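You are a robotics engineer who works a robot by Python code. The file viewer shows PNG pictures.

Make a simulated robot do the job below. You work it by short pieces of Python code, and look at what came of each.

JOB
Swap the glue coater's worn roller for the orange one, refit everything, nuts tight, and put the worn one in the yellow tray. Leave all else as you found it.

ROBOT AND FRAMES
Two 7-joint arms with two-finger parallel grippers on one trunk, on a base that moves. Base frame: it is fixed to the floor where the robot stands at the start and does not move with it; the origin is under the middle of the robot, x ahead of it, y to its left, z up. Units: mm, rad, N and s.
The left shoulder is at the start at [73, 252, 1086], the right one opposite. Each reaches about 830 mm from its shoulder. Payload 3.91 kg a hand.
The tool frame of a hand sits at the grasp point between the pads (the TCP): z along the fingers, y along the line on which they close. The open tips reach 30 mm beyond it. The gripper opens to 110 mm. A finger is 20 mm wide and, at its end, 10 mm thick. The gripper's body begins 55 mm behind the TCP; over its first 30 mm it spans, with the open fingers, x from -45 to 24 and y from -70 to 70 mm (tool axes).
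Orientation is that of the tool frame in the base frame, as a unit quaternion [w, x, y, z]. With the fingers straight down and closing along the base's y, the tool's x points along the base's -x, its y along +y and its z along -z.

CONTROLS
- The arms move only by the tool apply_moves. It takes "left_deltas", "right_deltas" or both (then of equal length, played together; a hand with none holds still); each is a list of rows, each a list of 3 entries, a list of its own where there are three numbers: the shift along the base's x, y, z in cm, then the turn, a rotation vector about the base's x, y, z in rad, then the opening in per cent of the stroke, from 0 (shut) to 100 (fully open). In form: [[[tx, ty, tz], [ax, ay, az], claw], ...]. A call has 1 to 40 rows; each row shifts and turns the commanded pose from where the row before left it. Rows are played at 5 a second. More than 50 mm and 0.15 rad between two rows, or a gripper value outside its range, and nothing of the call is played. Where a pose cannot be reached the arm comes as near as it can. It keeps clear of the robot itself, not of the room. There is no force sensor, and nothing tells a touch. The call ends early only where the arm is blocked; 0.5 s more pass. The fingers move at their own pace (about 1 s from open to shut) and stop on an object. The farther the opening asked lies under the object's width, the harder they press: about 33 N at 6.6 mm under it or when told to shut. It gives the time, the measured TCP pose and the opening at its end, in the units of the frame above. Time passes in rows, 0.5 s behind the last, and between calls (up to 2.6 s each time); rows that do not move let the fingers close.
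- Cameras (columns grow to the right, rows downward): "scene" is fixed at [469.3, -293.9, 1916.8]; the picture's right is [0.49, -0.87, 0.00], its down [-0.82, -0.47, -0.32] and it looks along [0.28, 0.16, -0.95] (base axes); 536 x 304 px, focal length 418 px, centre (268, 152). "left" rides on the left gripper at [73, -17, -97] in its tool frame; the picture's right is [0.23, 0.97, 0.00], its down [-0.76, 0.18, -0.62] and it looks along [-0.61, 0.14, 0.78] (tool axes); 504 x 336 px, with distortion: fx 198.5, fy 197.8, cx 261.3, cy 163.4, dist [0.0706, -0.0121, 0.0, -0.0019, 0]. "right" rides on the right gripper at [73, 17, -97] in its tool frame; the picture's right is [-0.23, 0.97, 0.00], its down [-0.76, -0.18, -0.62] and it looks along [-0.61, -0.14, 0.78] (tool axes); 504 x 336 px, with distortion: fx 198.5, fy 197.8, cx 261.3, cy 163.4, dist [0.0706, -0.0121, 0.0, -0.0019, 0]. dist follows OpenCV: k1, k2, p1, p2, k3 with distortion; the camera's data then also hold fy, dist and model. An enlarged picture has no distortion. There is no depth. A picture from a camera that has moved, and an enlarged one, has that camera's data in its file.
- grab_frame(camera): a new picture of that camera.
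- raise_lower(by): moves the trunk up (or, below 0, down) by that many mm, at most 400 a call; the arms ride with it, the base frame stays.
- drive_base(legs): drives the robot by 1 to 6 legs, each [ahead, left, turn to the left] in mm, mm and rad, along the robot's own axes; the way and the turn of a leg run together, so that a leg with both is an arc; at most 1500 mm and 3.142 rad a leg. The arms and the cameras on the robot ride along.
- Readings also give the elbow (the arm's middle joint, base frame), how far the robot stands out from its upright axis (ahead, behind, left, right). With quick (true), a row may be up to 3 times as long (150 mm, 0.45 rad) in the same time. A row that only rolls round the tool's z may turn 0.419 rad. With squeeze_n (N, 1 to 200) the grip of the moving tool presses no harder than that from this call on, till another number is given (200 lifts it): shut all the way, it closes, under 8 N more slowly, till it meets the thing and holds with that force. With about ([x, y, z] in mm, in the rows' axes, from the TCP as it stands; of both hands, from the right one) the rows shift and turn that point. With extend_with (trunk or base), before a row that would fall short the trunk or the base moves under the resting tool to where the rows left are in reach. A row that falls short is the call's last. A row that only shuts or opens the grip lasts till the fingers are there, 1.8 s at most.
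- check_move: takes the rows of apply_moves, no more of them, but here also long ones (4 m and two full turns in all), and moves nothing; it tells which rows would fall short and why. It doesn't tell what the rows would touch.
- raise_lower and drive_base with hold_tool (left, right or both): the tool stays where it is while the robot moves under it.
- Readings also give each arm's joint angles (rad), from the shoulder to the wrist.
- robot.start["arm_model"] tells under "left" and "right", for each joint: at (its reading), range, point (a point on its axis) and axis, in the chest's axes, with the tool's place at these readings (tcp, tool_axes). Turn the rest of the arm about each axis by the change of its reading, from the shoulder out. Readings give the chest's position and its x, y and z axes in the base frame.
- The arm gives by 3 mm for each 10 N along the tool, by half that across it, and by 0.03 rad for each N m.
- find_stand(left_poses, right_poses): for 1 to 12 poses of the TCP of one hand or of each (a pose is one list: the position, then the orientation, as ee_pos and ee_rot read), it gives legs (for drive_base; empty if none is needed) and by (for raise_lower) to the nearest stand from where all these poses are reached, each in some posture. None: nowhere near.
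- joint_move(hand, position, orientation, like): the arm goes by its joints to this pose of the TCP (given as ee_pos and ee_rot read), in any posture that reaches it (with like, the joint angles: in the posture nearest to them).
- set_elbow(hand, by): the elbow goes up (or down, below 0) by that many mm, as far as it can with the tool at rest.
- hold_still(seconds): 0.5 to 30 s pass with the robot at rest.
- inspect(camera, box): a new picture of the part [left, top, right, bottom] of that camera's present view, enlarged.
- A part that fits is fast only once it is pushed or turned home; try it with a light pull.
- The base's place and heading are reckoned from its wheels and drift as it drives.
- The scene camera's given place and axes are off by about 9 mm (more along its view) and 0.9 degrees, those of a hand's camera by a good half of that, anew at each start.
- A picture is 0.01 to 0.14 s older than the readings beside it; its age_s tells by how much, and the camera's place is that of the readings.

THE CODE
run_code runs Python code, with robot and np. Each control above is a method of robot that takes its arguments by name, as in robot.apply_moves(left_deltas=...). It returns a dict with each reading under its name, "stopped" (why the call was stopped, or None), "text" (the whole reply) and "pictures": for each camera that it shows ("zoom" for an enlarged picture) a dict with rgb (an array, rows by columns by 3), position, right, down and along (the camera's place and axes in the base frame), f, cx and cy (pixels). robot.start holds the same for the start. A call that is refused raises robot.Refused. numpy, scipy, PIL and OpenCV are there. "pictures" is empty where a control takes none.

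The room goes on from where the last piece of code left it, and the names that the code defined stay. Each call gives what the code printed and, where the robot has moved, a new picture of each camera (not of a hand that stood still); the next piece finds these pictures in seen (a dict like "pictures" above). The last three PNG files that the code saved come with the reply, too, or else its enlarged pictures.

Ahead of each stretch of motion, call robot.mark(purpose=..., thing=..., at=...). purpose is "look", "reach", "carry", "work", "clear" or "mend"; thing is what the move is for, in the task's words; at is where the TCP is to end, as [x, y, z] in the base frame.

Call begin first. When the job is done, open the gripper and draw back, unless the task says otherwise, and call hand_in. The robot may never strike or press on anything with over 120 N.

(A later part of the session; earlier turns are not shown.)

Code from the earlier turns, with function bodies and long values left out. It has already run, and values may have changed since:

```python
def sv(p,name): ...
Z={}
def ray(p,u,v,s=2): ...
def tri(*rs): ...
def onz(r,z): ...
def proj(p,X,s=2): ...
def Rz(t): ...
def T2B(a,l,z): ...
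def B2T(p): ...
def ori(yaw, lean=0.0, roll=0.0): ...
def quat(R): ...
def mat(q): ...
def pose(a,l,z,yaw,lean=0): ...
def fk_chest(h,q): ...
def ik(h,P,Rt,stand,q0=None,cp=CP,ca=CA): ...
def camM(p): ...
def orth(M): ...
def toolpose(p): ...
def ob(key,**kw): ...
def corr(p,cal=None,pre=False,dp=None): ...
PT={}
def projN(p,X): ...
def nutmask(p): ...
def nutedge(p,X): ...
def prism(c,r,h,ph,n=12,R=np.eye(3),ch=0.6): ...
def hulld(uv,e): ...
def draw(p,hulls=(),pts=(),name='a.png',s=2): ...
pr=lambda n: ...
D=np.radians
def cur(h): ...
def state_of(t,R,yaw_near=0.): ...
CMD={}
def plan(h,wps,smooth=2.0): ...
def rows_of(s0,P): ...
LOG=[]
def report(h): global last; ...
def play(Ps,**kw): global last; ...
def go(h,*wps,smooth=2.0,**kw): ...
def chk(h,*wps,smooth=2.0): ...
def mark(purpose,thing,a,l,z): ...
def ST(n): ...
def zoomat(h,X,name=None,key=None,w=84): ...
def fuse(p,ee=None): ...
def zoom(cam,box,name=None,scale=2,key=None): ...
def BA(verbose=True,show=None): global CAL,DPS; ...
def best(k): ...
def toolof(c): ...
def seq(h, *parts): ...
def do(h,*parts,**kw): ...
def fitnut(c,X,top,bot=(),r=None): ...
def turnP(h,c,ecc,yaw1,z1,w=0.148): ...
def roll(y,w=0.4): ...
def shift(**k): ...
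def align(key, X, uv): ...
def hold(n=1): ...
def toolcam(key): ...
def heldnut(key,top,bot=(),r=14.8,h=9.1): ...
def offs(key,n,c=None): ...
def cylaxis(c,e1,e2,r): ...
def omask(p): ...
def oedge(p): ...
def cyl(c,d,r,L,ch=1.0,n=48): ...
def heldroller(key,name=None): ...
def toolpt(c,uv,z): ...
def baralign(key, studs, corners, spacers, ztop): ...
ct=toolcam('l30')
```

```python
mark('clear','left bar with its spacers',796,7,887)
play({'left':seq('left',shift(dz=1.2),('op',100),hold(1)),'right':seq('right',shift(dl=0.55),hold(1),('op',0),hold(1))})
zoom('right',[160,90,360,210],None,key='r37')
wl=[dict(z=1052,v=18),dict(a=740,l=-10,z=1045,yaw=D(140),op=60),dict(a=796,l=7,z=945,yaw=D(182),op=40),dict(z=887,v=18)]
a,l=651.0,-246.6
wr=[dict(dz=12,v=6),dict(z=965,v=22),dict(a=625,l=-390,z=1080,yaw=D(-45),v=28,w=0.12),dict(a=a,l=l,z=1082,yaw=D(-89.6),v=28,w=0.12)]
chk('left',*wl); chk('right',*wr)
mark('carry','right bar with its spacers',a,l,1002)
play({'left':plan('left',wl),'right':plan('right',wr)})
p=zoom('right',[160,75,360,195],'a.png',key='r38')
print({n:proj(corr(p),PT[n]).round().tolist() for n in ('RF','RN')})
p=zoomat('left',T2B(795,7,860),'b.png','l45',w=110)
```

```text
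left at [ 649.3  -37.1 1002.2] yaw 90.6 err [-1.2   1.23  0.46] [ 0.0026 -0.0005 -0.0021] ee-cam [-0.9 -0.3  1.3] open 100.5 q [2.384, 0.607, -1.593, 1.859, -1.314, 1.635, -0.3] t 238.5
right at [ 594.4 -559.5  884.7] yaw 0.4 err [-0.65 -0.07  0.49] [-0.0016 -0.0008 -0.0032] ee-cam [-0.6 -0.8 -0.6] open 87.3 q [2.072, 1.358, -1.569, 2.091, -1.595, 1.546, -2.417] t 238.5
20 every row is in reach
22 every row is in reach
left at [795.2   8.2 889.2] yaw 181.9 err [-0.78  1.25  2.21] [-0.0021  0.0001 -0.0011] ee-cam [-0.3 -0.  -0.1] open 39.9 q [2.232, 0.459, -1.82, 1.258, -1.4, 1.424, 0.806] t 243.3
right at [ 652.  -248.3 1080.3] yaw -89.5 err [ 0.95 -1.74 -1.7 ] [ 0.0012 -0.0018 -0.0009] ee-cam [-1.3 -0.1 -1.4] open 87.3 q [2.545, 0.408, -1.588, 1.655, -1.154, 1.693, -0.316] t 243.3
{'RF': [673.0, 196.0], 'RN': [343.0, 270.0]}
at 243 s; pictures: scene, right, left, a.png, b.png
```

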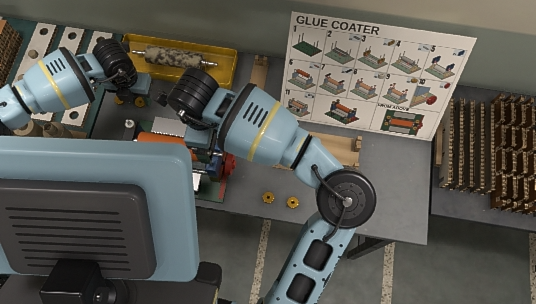

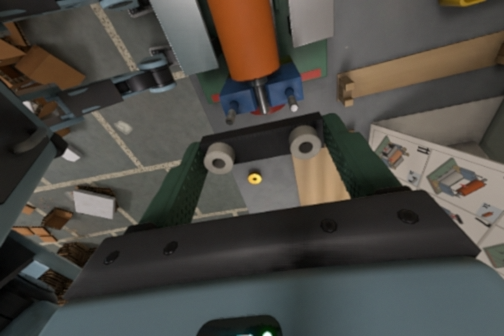

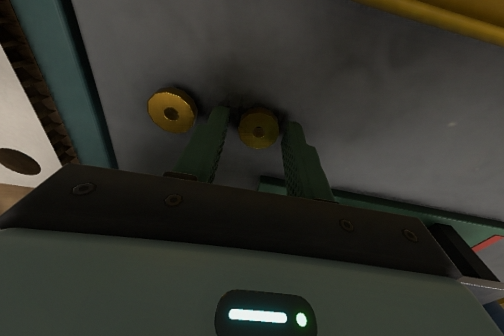

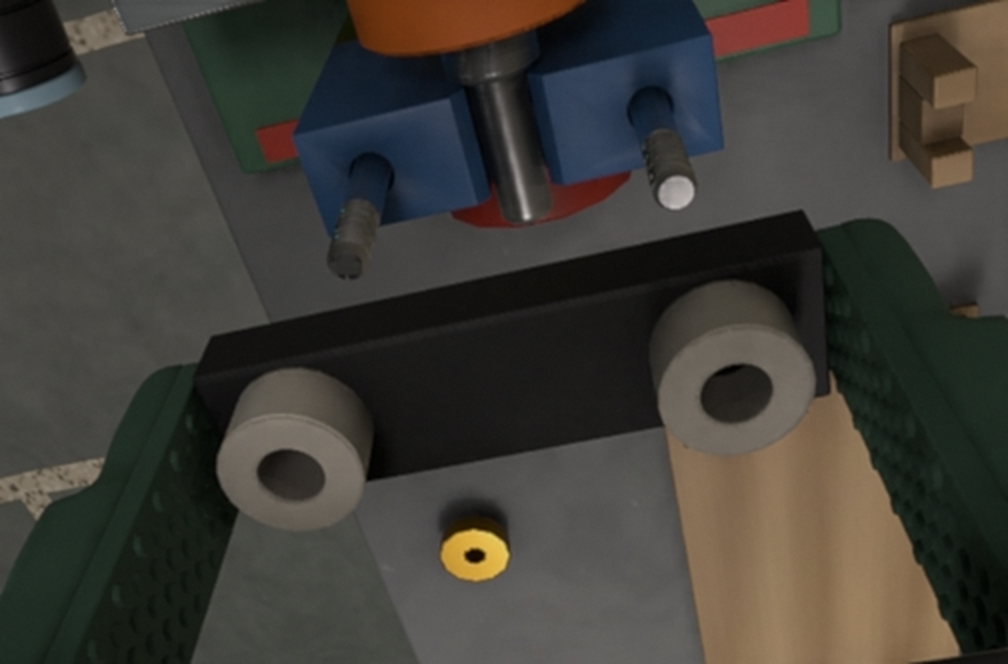

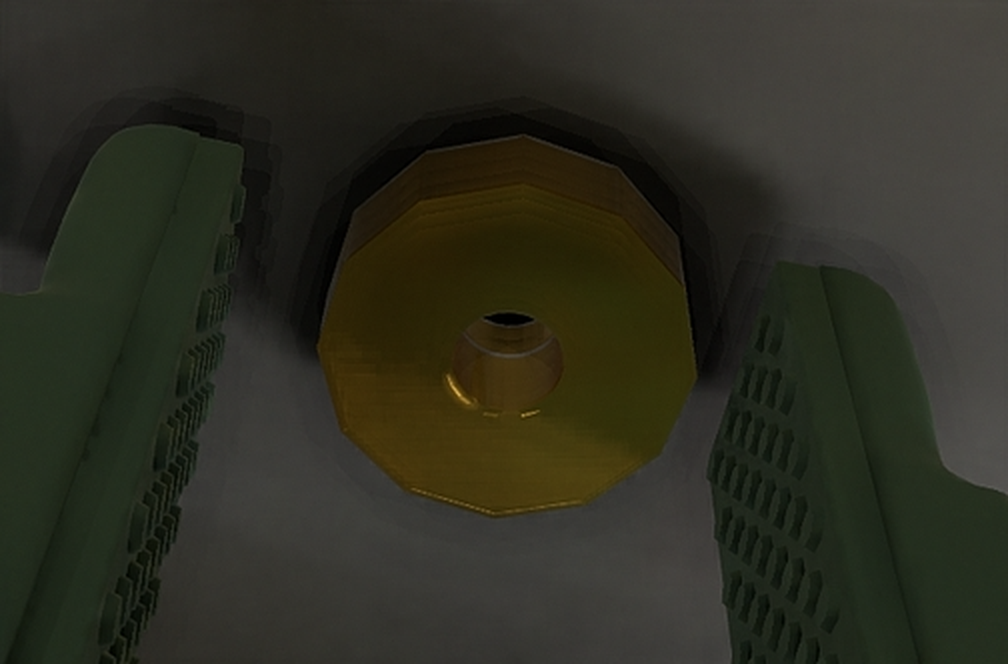

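```python
ct=toolcam('r22'); print([toolpt(ct,uv,21.8).round(2) for uv in [(192,305),(822,172)]],[toolpt(ct,uv,-8.2).round(2) for uv in [(278,493),(774,403)]])
dw,dy=baralign('r38',dict(RF=(676,192),RN=(346,262)),[(194,380),(821,247)],[(291,474),(736,393)],22.0)
```

```text
[array([ 11.54, -43.24,  21.8 ]), array([11.4 , 43.48, 21.8 ])] [array([  0.3 , -29.21,  -8.2 ]), array([ 0.29, 30.45, -8.2 ])]
bar len 86.3 holes [[-0.29, -29.82], [-0.33, 30.18]] spacers [[0.94, -30.48], [0.03, 29.32]] studs [[2.33, -30.02], [1.65, 29.6]]
stud-hole [[2.63, -0.2], [1.97, -0.58]] move a,l [-0.41  2.3 ] dyaw -0.0109
at 243 s; pictures: none, as the robot has not moved
```

```python
go('right',dict(dl=1.5,z=1049,v=14),dict(z=1037.5,v=3.5))
zoom('right',[160,90,360,210],'a.png',key='r39');
```

```text
right at [ 650.2 -245.3 1036.6] yaw -89.4 err [-0.8  -0.23 -0.92] [ 0.0031 -0.0012 -0.0021] ee-cam [ 0.5 -0.6 -0.4] open 87.3 q [2.477, 0.419, -1.62, 1.721, -1.22, 1.625, -0.284] t 245.1
at 245 s; pictures: scene, right, a.png
```

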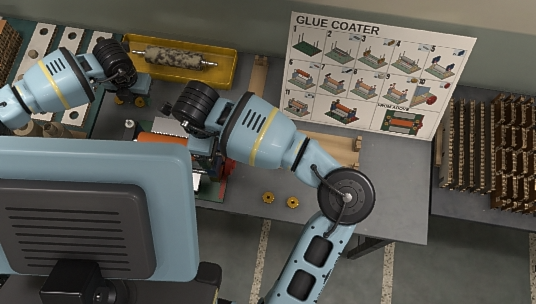

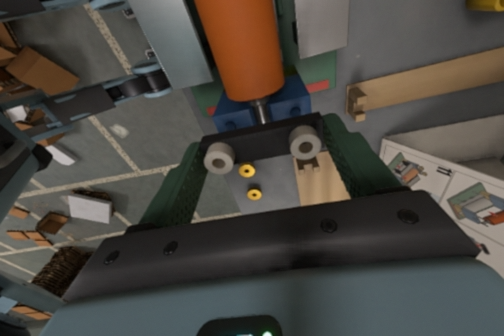

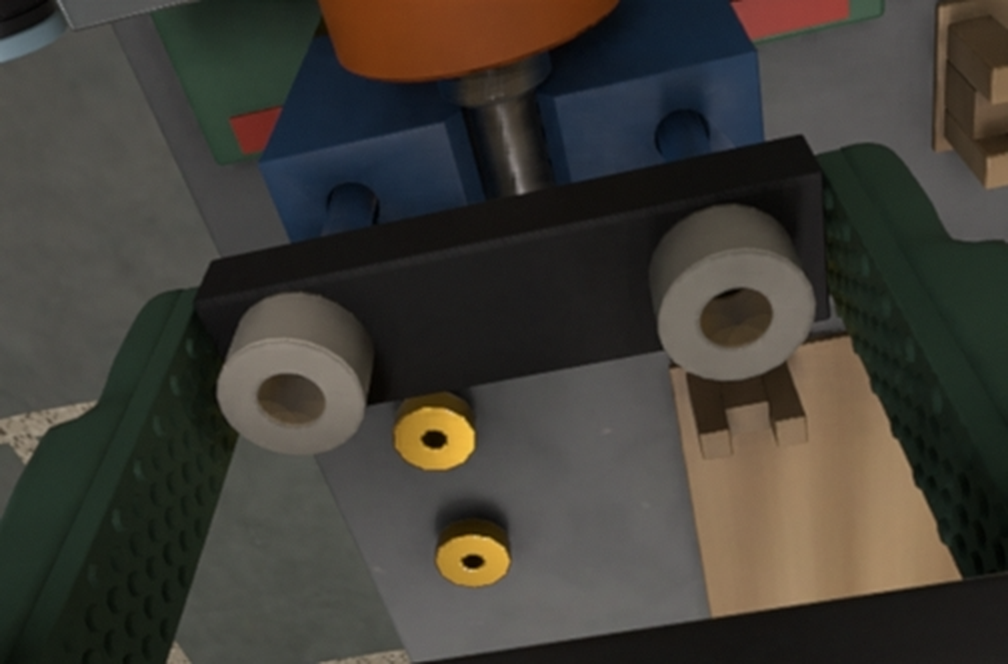

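```python
for k,uvs in dict(r38=[(370,176),(652,109)],r39=[(351,208),(682,135)]).items():
    c=corr(Z[k]); t,R=toolof(c)
    print(k,B2T(t).round(1),[(R.T@(onz(ray(c,*uv),968.8)-t)).round(2).tolist() for uv in uvs],[B2T(onz(ray(c,*uv),968.8)).round(1).tolist() for uv in uvs])
ct=toolcam('r39'); print([toolpt(ct,uv,10).round(2) for uv in [(291,398),(736,317)]],[toolpt(ct,uv,22).round(2) for uv in [(195,305),(821,174)]])
```

```text
r38 [ 651.3 -248.4 1079.6] [[1.98, -30.16, 110.85], [2.09, 30.19, 110.74]] [[621.0, -246.8, 968.8], [681.3, -246.2, 968.8]]
r39 [ 650.5 -245.6 1036.4] [[-0.85, -29.93, 67.64], [-0.9, 30.1, 67.54]] [[620.4, -247.0, 968.8], [680.5, -246.4, 968.8]]
[array([  0.98, -30.5 ,  10.  ]), array([ 0.07, 29.35, 10.  ])] [array([ 11.33, -42.94,  22.  ]), array([11.04, 43.38, 22.  ])]
at 245 s; pictures: none, as the robot has not moved
```

```python
go('right',dict(dl=-1.0,da=0.3,dz=-2,n=1),dict(z=1026,v=2.5),dict(z=1018,v=5))
zoom('right',[160,90,360,210],'a.png',key='r40');
```

```text
right at [ 650.2 -246.6 1019. ] yaw -89.3 err [-1.14 -0.51  0.97] [ 0.0052 -0.0024 -0.0032] ee-cam [-0.3 -0.6 -2.3] open 87.3 q [2.464, 0.428, -1.653, 1.745, -1.239, 1.585, -0.279] t 247.2
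at 247 s; pictures: scene, right, a.png
```

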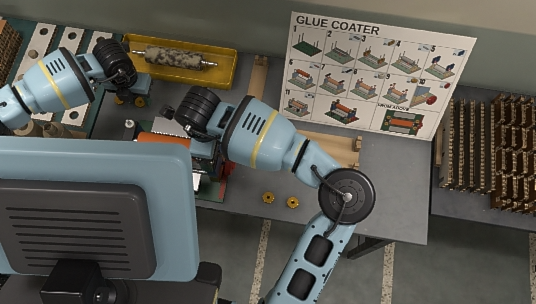

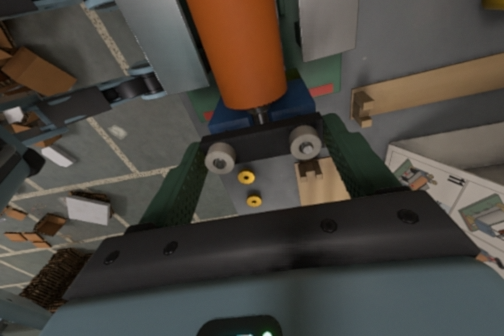

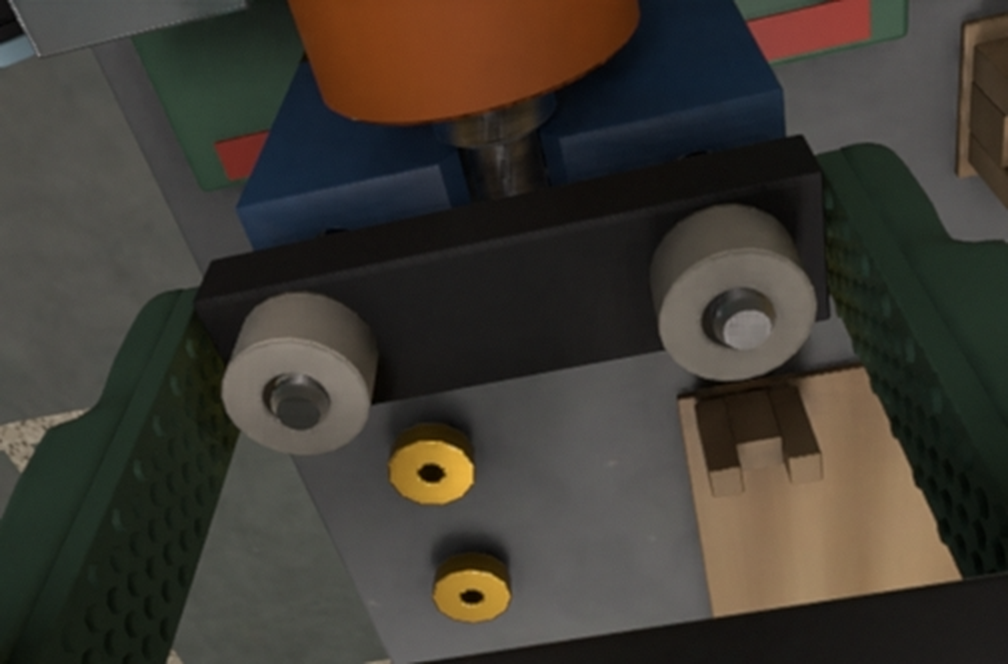

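```python
go('right',dict(da=0.3,z=1008,v=7),dict(z=1001.0,v=4))
zoom('right',[160,90,360,210],'a.png',key='r41');
x=heldnut('l45',[(523,183),(617,214),(684,288),(696,376),(661,454),(587,503),(497,517),(410,491),(342,431),(318,347),(424,197)],[(524,134),(615,166),(679,235),(427,150),(355,209)])
```

```text
right at [ 651.2 -247.5 1002.3] yaw -89.4 err [-0.45 -1.44  1.35] [ 0.0027 -0.0019 -0.0002] ee-cam [-0.9  0.2 -0. ] open 87.3 q [2.438, 0.429, -1.665, 1.759, -1.264, 1.562, -0.272] t 248.5
nut top centre in tool [-0.92  1.79 25.07] phase 21.9 3.9
at 249 s; pictures: scene, right, a.png
```

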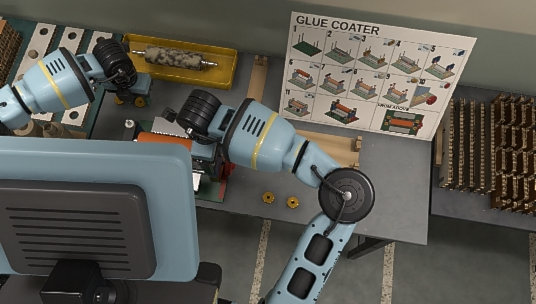

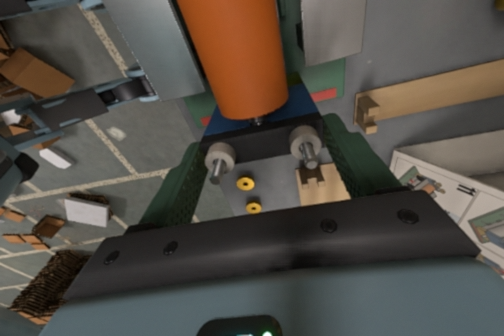

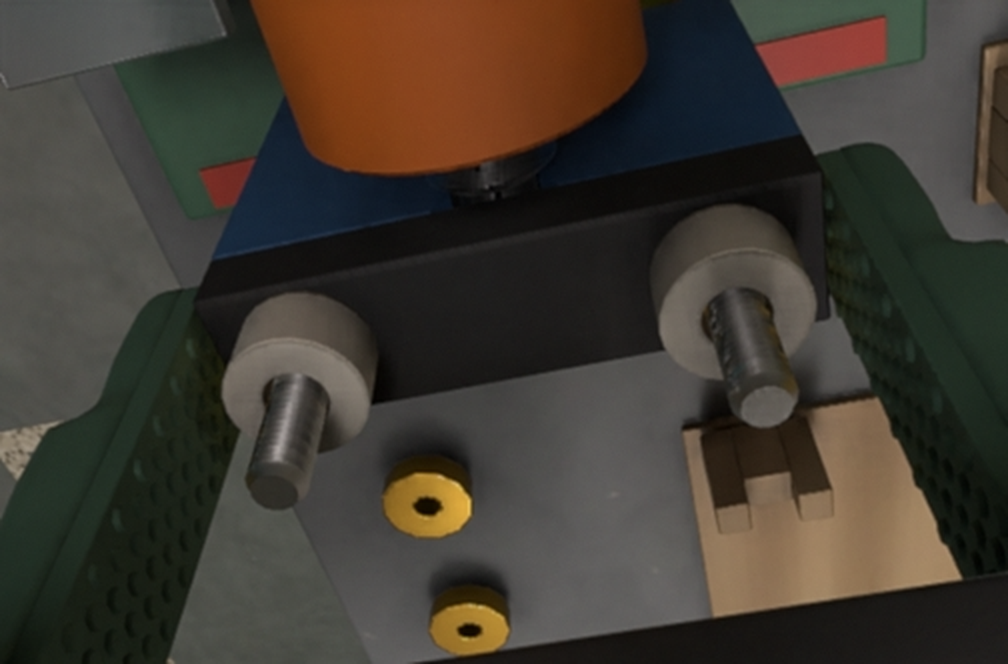

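```python
mark('clear','right bar with its spacers',588.9,-453,887)
play({'right':seq('right',shift(dz=1.2),('op',100),hold(1),hold(1)),'left':seq('left',shift(da=-0.85,dl=-1.8,dz=-2.4),hold(1),('op',0),hold(1))})
zoomat('left',T2B(795,7,860),None,'l46',w=110)
wr=[dict(z=1052,v=18),dict(a=620,l=-370,z=1040,yaw=D(-60),op=60),dict(a=588.9,l=-453,z=945,yaw=D(-34),op=40),dict(z=887.3,v=18)]
wl=[dict(dz=15,v=8),dict(z=960),dict(a=745,l=-10,z=1065,yaw=D(225)),dict(a=680.3,l=-38.3,z=1068,yaw=D(272)),dict(z=1049,v=12)]
chk('left',*wl); chk('right',*wr)
mark('carry','far left nut',680.3,-38.3,1032)
play({'left':plan('left',wl),'right':plan('right',wr)})
p=zoomat('left',T2B(679.3,-37.5,1020),'a.png','l47',w=110)
p=zoom('left',[140,70,310,170],'b.png',key='l48'); print({n:proj(corr(p),PT[n]).round().tolist() for n in ('LF','LN')})
p=zoomat('right',T2B(588,-454,860),'c.png','r42',w=110)
```

```text
right at [ 651.3 -246.9 1000.8] yaw -89.3 err [-0.25 -0.79 -1.35] [ 0.006  -0.0003  0.0008] ee-cam [-0.  -0.4 -0.1] open 100.5 q [2.438, 0.431, -1.667, 1.761, -1.265, 1.56, -0.271] t 249.8
left at [795.    7.3 885.9] yaw 181.9 err [-0.16  2.06  1.26] [-0.0022  0.0007 -0.0003] ee-cam [ 0.1 -0.4  1.2] open 27.0 q [2.231, 0.459, -1.82, 1.264, -1.403, 1.421, 0.813] t 249.8
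19 every row is in reach
15 every row is in reach
left at [ 680.8  -37.7 1048.9] yaw 271.9 err [ 0.52  0.58 -0.09] [-0.0024 -0.0002  0.0025] ee-cam [-2.3  0.2 -0.1] open 27.0 q [2.663, 0.522, -1.862, 1.679, -1.1, 1.529, 2.681] t 253.9
right at [ 588.3 -451.8  888.4] yaw -34.0 err [-0.6   1.22  1.11] [ 0.0006  0.0012 -0.0027] ee-cam [-1.2 -2.  -1.2] open 40.2 q [2.206, 1.114, -1.716, 2.208, -1.573, 1.501, -1.461] t 253.9
{'LF': [685.0, 332.0], 'LN': [193.0, 219.0]}
at 254 s; pictures: scene, right, left, a.png, b.png, c.png
```

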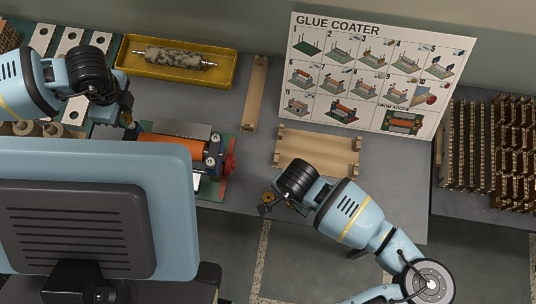

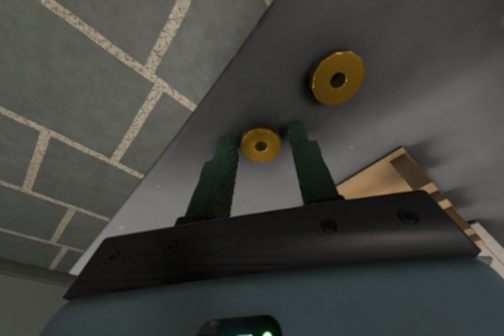

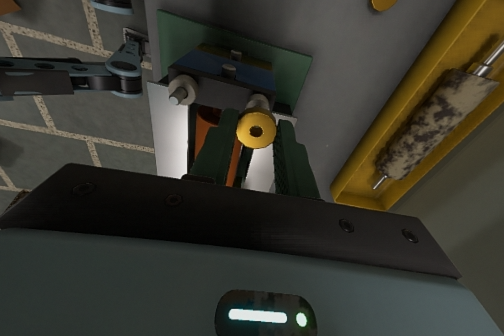

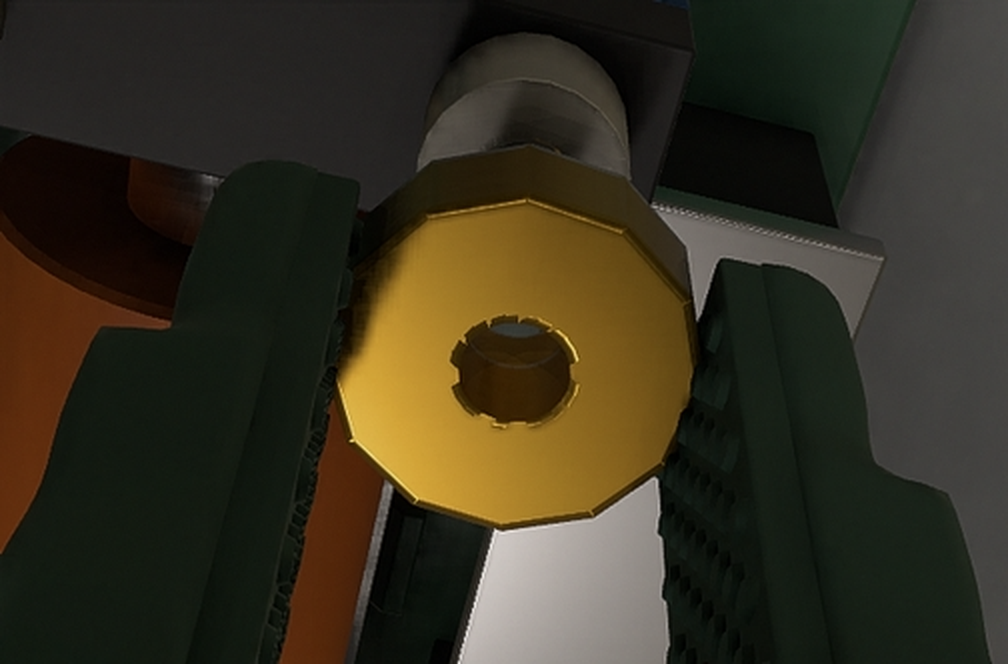

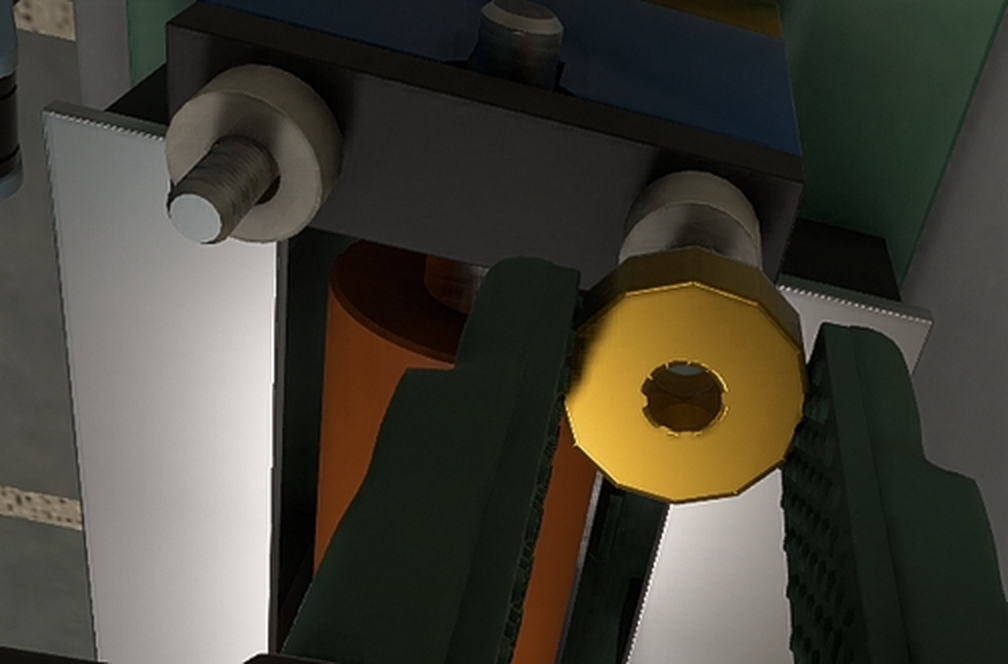

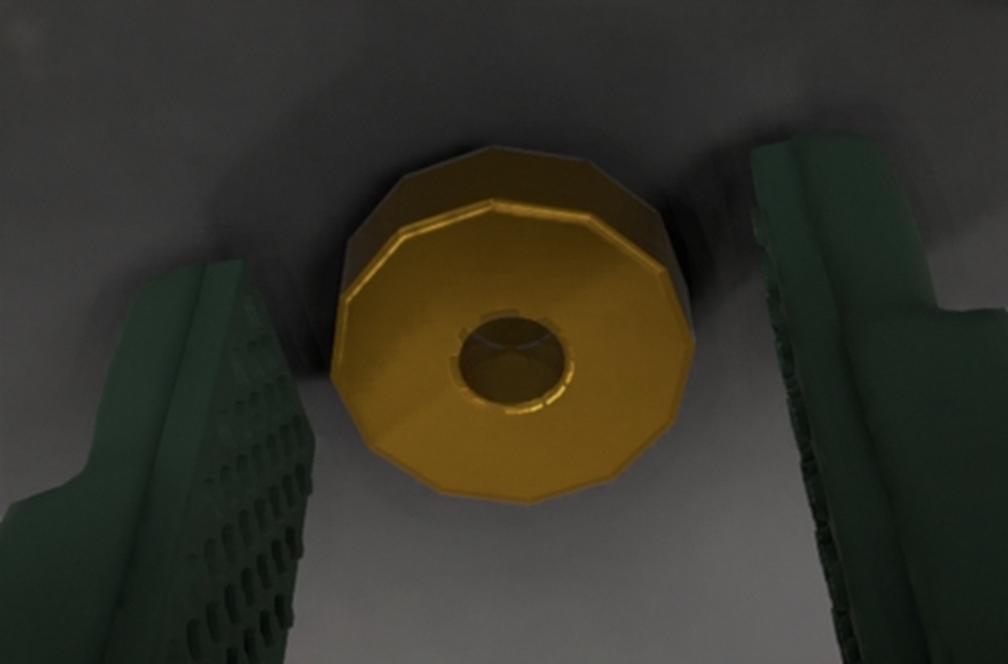

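```python
def alignz(key,X,uv):
    # corrected camera, shifted level so that point X falls on pixel uv
    c=corr(Z[key]); Y=ray(c,*uv); o,d=Y; P=o+d*(X[2]-o[2])/d[2]; c['position']=o+(np.array(X)-P); return c
def nutalign(key,other,uv,target,x):
    h=Z[key]['cam']; t,R=toolof(alignz(key,PT[other],uv))
    N=B2T(t+R@(x[:3]+[0,0,13])); d=ST(target)-N
    print('tool',B2T(t).round(2),'cmd',CMD[h][:3].round(2),'nut bottom',N.round(2),'move',d.round(2)); return d,B2T(t)-CMD[h][:3]
x=heldnut('l47',[(528,198),(624,228),(691,302),(665,465),(594,517),(503,530),(414,503),(350,441),(426,212)],[(529,144),(621,176),(685,245),(433,160)])
d,off=nutalign('l48','LN',(196,218),'LF',x)
```

```text
nut top centre in tool [-0.21 -0.03 23.32] phase 22.0 3.0
tool [ 679.29  -37.88 1048.86] cmd [ 680.3  -38.3 1049. ] nut bottom [ 679.29  -38.02 1012.53] move [-0.03  0.65 -3.12]
at 254 s; pictures: none, as the robot has not moved
```

```python
go('left',dict(dl=0.55,z=1046.5,n=1),dict(z=1031.3,v=3.5))
p=zoomat('left',PT['LF'],'a.png','l49',w=110); print(proj(corr(p),PT['LF']))
```

```text
left at [ 679.7  -36.2 1032.8] yaw 271.8 err [-0.56  1.54  1.45] [-0.0038  0.0022 -0.0015] ee-cam [ 0.4 -0.9  0.1] open 27.0 q [2.639, 0.531, -1.874, 1.703, -1.124, 1.499, 2.691] t 255.8
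[504.11335281 326.52573318]
at 256 s; pictures: scene, left, a.png
```

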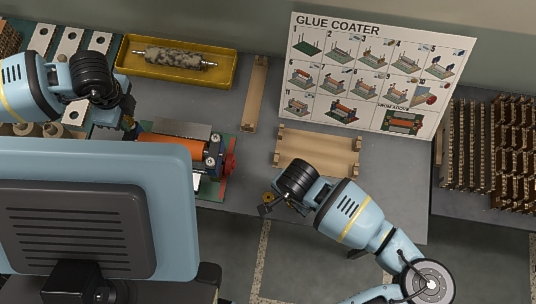

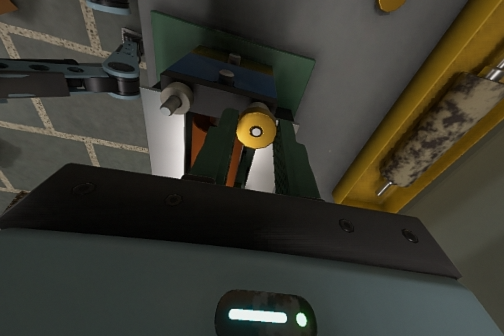

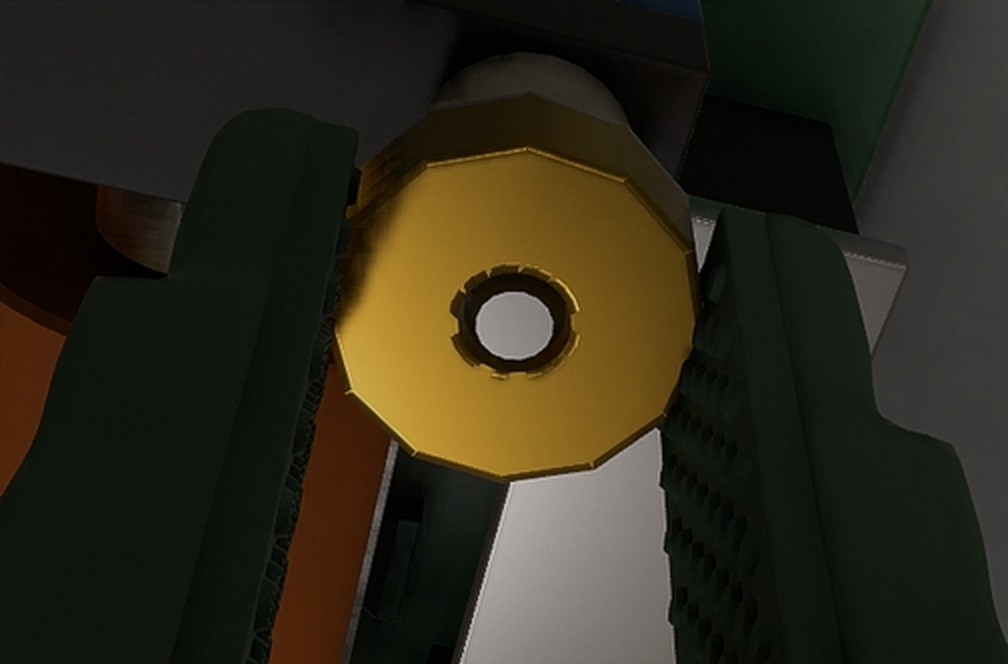

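```python
mark('work','far left nut',680.3,-38.2,1029)
do('left',shift(dl=-0.4,dz=-0.5),roll(-43,0.33))
p=zoomat('left',PT['LF'],'a.png','l50',w=110); print(proj(corr(p),PT['LF']))
```

```text
left at [ 678.3  -37.1 1032. ] yaw -43.3 err [-2.05  1.04  1.18] [-0.0044 -0.001   0.0015] ee-cam [ 0.3  0.3 -1.1] open 27.0 q [2.321, 0.555, -1.454, 1.703, -1.356, 1.773, -2.712] t 260.1
[497.08252152 332.7248048 ]
at 260 s; pictures: scene, left, a.png
```

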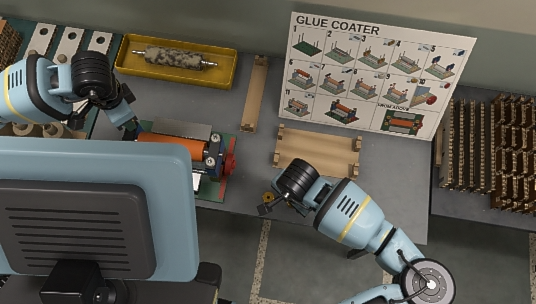

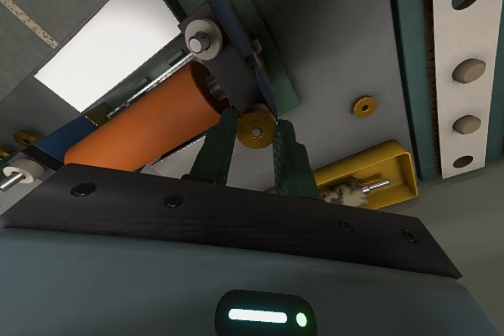

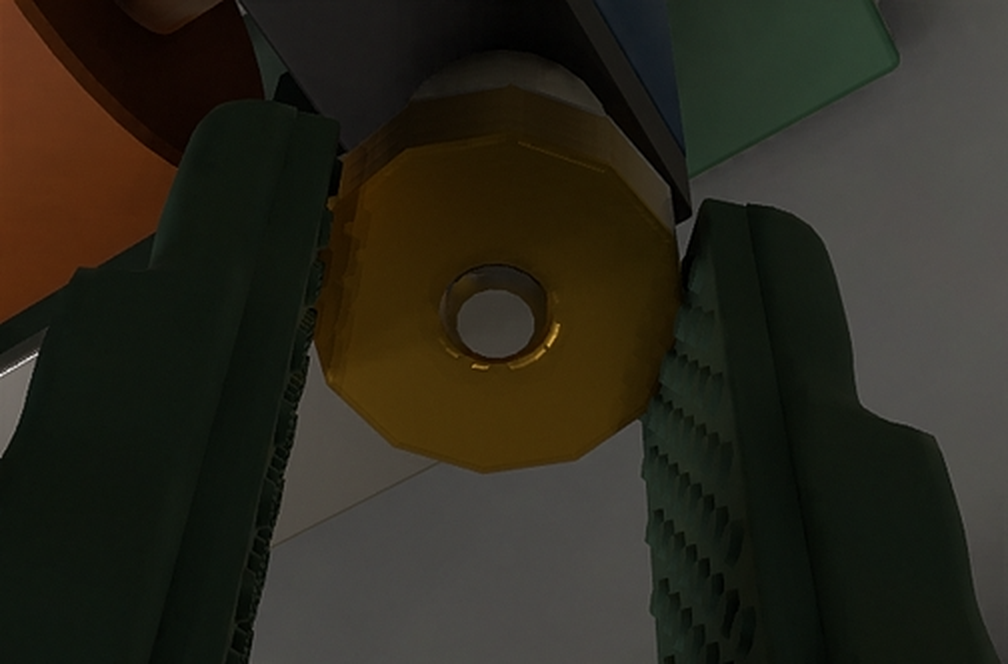

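```python
def nuth(key,n,uv,top,bot=()):
    c=align(key,PT[n],uv); t,R=toolof(c); print(key,'stud in tool',(R.T@(PT[n]-t)).round(2),end=' ')
    fitnut(c,PT[n],top,bot)
nuth('l49','LF',(514,325),[(528,148),(625,178),(692,252),(666,416),(594,467),(503,481),(413,454),(348,392),(427,162)],[(530,93),(434,109)])
nuth('l50','LF',(496,323),[(511,139),(608,170),(648,409),(577,460),(485,474),(395,446),(329,385),(410,153)],[(512,86),(604,116),(668,186),(416,101)])
nuth('l21','LF',(511,326),[(478,123),(580,134),(662,190),(702,271),(691,357),(634,424),(547,456),(453,448),(374,402),(328,324),(330,233),(385,159)],[(480,76),(578,86)])
```

```text
l49 stud in tool [-4.300e-01 -2.000e-02  2.349e+01] dz,r,h [-0.15 14.7   9.54] phase 9.6 2.2
l50 stud in tool [-0.38  0.04 22.39] dz,r,h [-1.06 14.71  9.57] phase 24.5 2.5
l21 stud in tool [-1.17 -1.45 21.24] dz,r,h [-4.16 14.9   8.25] phase 0.1 4.4
at 260 s; pictures: none, as the robot has not moved
```

```python
SA,SL=680.2,-38.2
do('left',('op',39),shift(a=SA,l=SL,z=1031.0),roll(272),hold(1),('op',0),shift(dz=-0.8),roll(-43,0.33))
zoomat('left',PT['LF'],'a.png','l51',w=110)
do('left',('op',39),shift(z=1030.0),roll(272),hold(1),('op',0),shift(dz=-0.8),roll(-43,0.33))
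zoomat('left',PT['LF'],'b.png','l52',w=110);
```

```text
left at [ 679.8  -38.2 1030.4] yaw -43.3 err [-0.35 -0.03  0.22] [-0.0055  0.0014 -0.0008] ee-cam [-0.6  1.  -1.4] open 27.0 q [2.327, 0.553, -1.454, 1.703, -1.354, 1.773, -2.71] t 269.2
left at [ 680.1  -38.9 1031.2] yaw -43.3 err [-0.11 -0.69  1.97] [-0.0053  0.0011 -0.0001] ee-cam [-0.7  1.5 -1.9] open 27.0 q [2.335, 0.553, -1.456, 1.7, -1.347, 1.773, -2.714] t 277.9
at 278 s; pictures: scene, a.png, b.png
```

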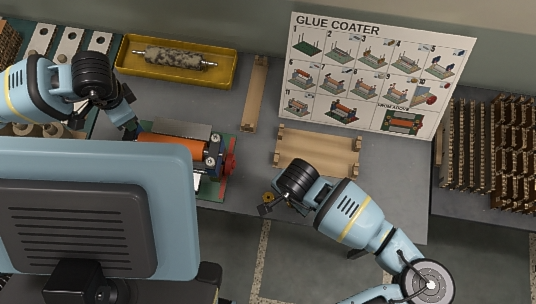

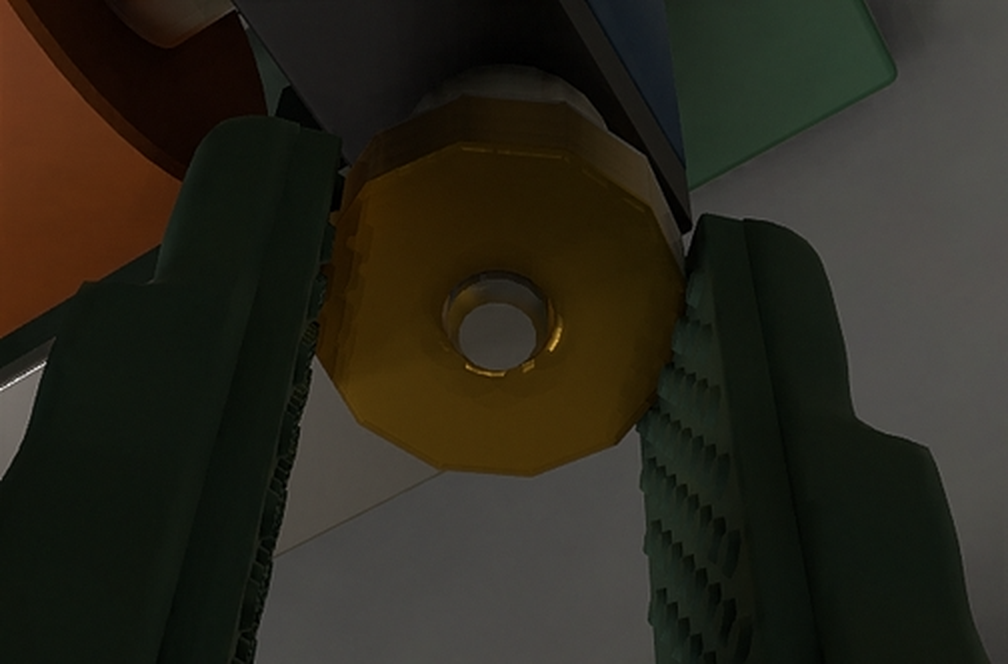

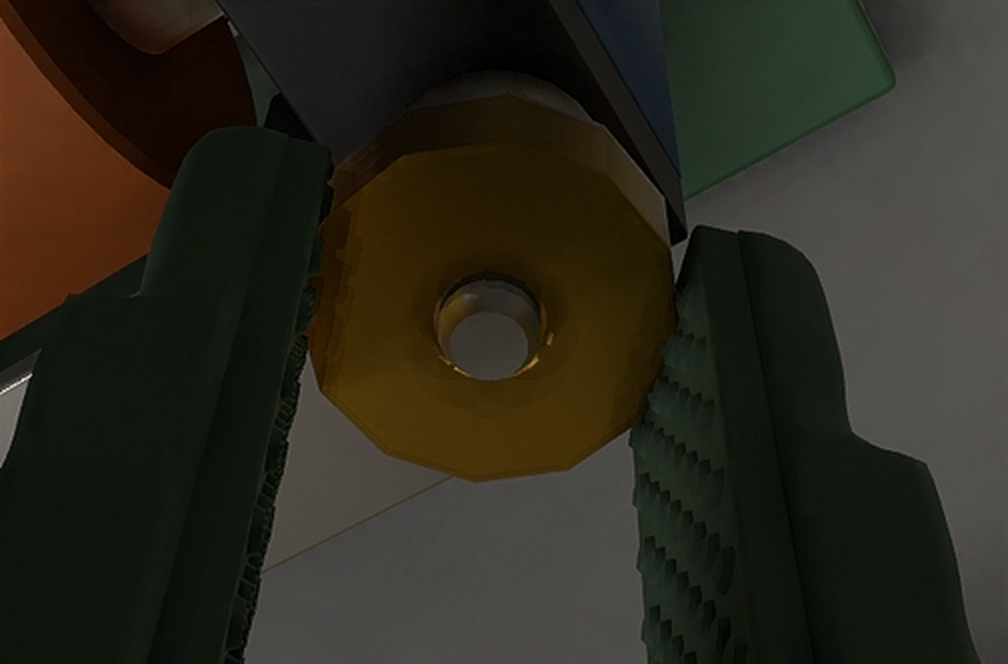

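```python
nuth('l51','LF',(497,336),[(462,144),(562,153),(645,206),(617,445),(533,476),(439,468),(361,424),(368,181)],[(466,95),(562,104),(640,156)])
nuth('l52','LF',(488,345),[(503,144),(600,175),(668,248),(640,416),(569,468),(478,482),(388,454),(321,392),(402,158)],[(505,93),(598,122),(664,193),(409,108)])
def lag(h):
    hh,c,m,e,o=LOG[-1]; return (m[3]+e[3])/2-c[3],o
do('left',('op',39),shift(z=1029.0),roll(272),hold(1),('op',0),shift(dz=-0.5),roll(152,0.3))
print('lag',lag('left'))
zoomat('left',PT['LF'],'a.png','l53',w=110);
```

```text
l51 stud in tool [ 0.74 -0.08 20.46] dz,r,h [-2.45 14.72  8.92] phase 9.5 4.0
l52 stud in tool [ 0.92 -0.14 20.86] dz,r,h [-3.44 14.75  9.31] phase 24.6 4.1
left at [ 679.6  -37.  1030.7] yaw 152.0 err [-0.58  1.19  2.25] [-0.0008 -0.0009 -0.001 ] ee-cam [-0.8  0.2 -1.8] open 27.0 q [2.531, 0.552, -1.733, 1.702, -1.204, 1.588, 0.639] t 284.5
lag (np.float64(-0.0016038461187921627), 27.0)
at 284 s; pictures: scene, left, a.png
```

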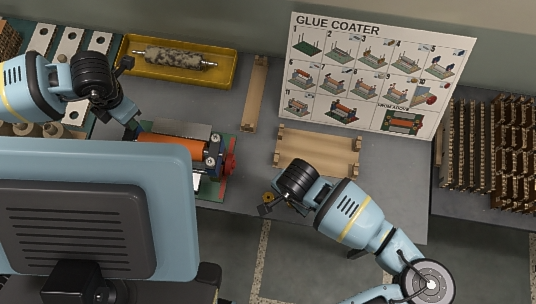

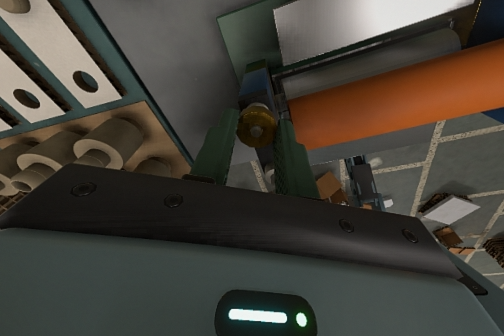

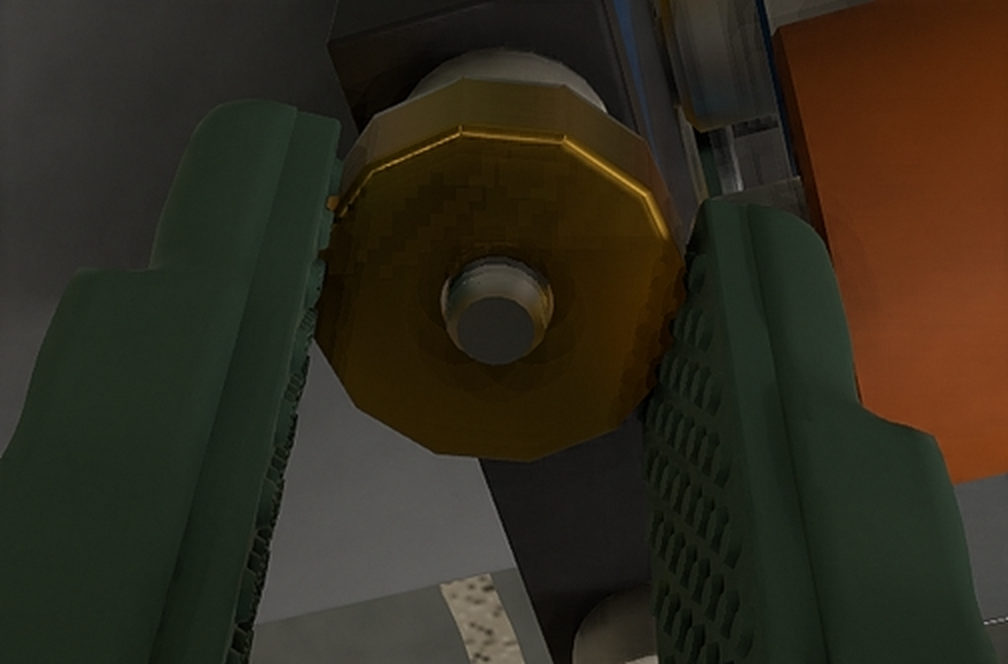

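```python
for i in range(8):
    do('left',dict(dyaw=D(-15),w=0.14,sm=0.0),hold(1))
    lg,o=lag('left'); print('total',1065+15*(i+1),'lag',round(lg,4),o)
    if lg>0.008 or o>27.3: break
zoomat('left',PT['LF'],'a.png','l54',w=110);
```

```text
left at [ 678.9  -36.7 1030.6] yaw 137.2 err [-1.27  1.54  2.14] [ 0.0027 -0.0021 -0.0027] ee-cam [-0.1 -0.1 -1.7] open 27.0 q [2.503, 0.553, -1.698, 1.702, -1.223, 1.613, 0.387] t 285.2
total 1080 lag 0.0037 27.0
left at [ 678.9  -36.4 1029.8] yaw 122.5 err [-1.31  1.82  1.29] [ 0.0093 -0.0029 -0.0012] ee-cam [ 0.  -0.5 -0.9] open 27.0 q [2.48, 0.557, -1.665, 1.702, -1.241, 1.634, 0.14] t 286.3
total 1095 lag 0.0095 27.0
at 286 s; pictures: scene, left, a.png
```

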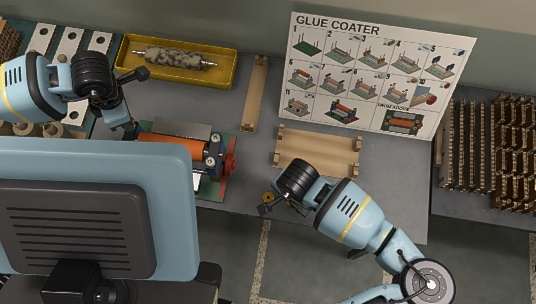

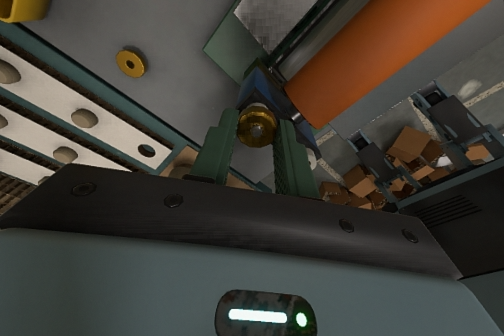

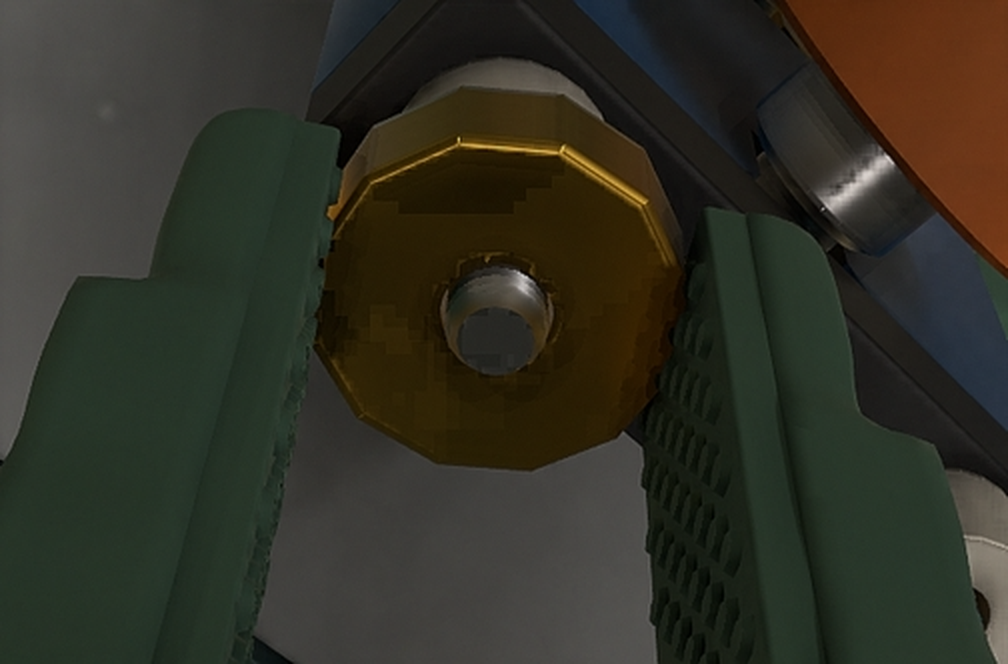

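```python
do('left',dict(dyaw=D(-10),w=0.1,sm=0.0),hold(1)); print('1105 lag',lag('left'))
zoomat('left',PT['LF'],'a.png','l55',w=110);
```

```text
left at [ 679.8  -37.4 1030.2] yaw 113.1 err [-0.37  0.79  1.75] [ 0.0196 -0.0007  0.0003] ee-cam [-0.9  0.5 -1.4] open 27.0 q [2.484, 0.555, -1.667, 1.702, -1.239, 1.634, -0.024] t 287.0
1105 lag (np.float64(0.019589355637182893), 27.0)
at 287 s; pictures: scene, left, a.png
```

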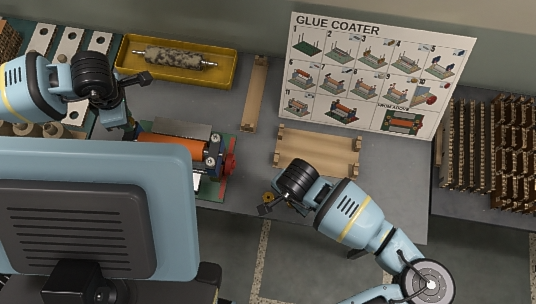

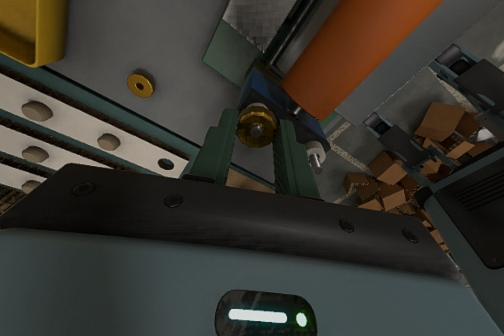

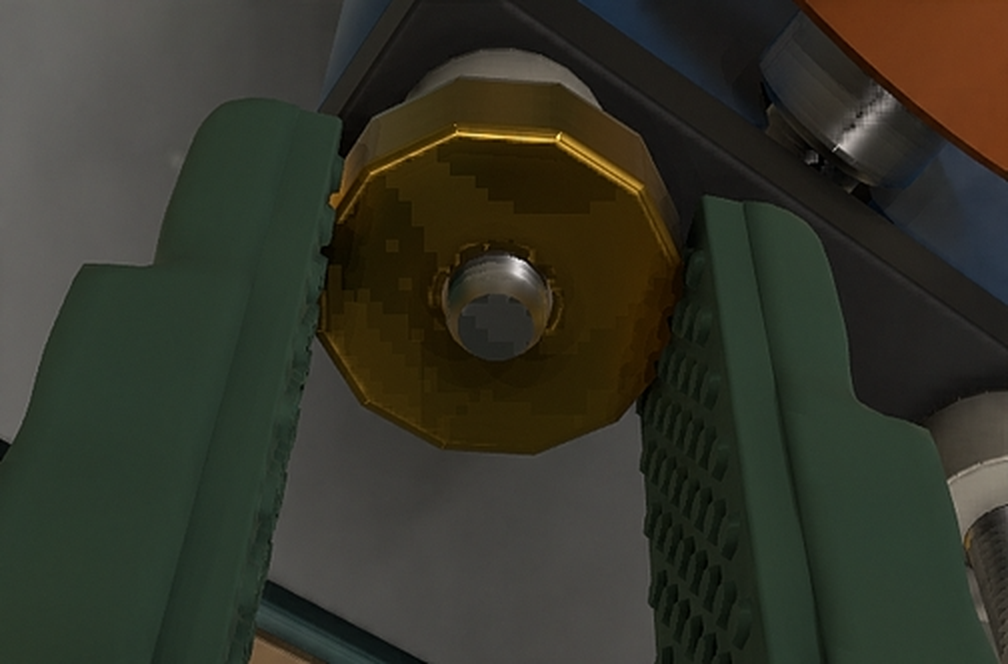

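```python
nuth('l54','LF',(496,341),[(459,138),(562,145),(646,197),(618,437),(534,472),(437,464),(359,418),(316,343),(368,178)],[(463,87),(562,95),(641,146)])
nuth('l55','LF',(495,327),[(456,125),(559,132),(644,183),(620,422),(537,456),(441,450),(361,406),(318,332),(367,166)],[(460,76),(558,83),(638,133)])
do('left',dict(dyaw=D(-8),w=0.08,sm=0.0),hold(1)); print('1113 lag',lag('left'))
zoomat('left',PT['LF'],'a.png','l56',w=110);
```

```text
l54 stud in tool [ 0.39 -0.05 19.68] dz,r,h [-4.09 14.69  9.16] phase 25.6 3.5
l55 stud in tool [ 0.15 -0.11 20.12] dz,r,h [-4.11 14.86  9.07] phase 17.0 4.4
left at [ 679.6  -37.9 1029.4] yaw 105.3 err [-0.57  0.34  0.94] [ 0.0226 -0.0005  0.0003] ee-cam [-0.8  1.1 -0.6] open 27.2 q [2.471, 0.557, -1.649, 1.703, -1.25, 1.646, -0.155] t 287.7
1113 lag (np.float64(0.0206663523217383), 27.2)
at 288 s; pictures: scene, left, a.png
```

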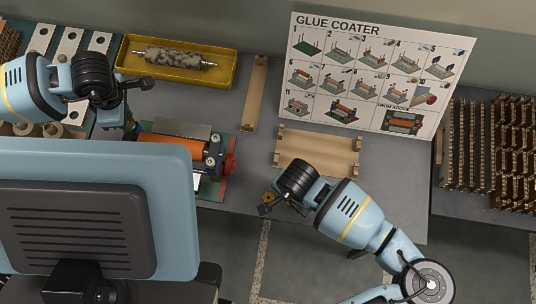

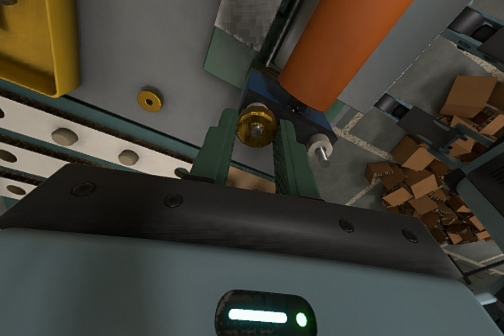

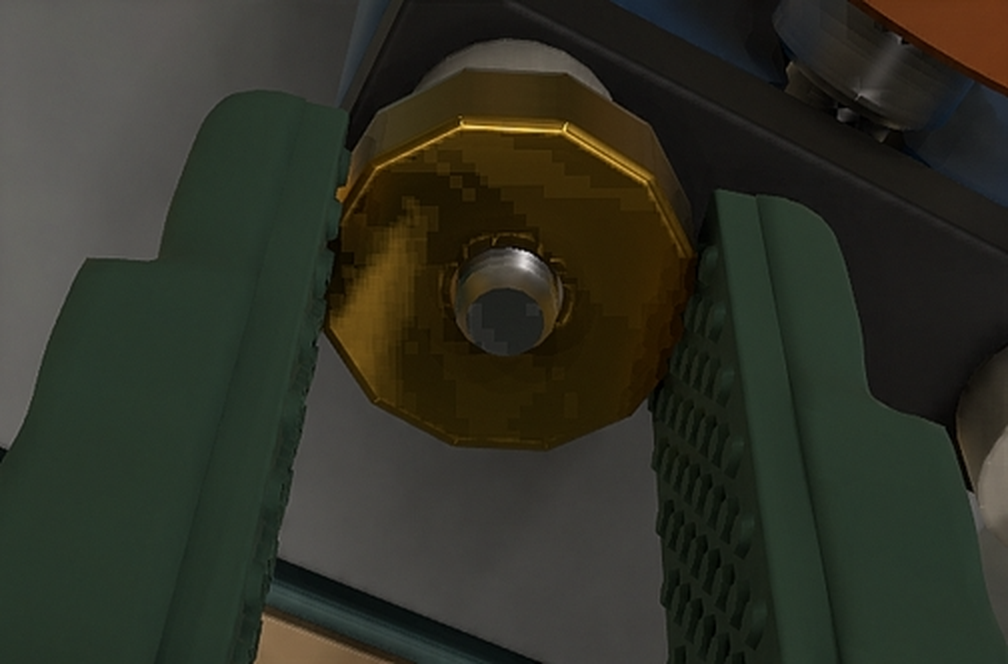

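```python
nuth('l56','LF',(505,321),[(461,117),(566,122),(653,174),(633,414),(551,449),(455,446),(373,403),(328,329),(372,160)],[(465,69),(565,73),(648,122)])
do('left',dict(dyaw=D(-10),w=0.09,sm=0.0),hold(1)); print('1123 lag',lag('left'))
zoomat('left',PT['LF'],'a.png','l57',w=110);
```

```text
l56 stud in tool [ 0.41 -0.11 19.91] dz,r,h [-4.18 14.77  8.93] phase 10.3 4.9
left at [ 678.3  -37.3 1030.3] yaw 95.0 err [-1.88  0.9   1.82] [ 0.018   0.0016 -0.0006] ee-cam [ 1.1  1.1 -0.4] open 28.0 q [2.457, 0.56, -1.627, 1.709, -1.265, 1.658, -0.326] t 288.5
1123 lag (np.float64(0.017774470536460862), 28.0)
at 289 s; pictures: scene, left, a.png
```

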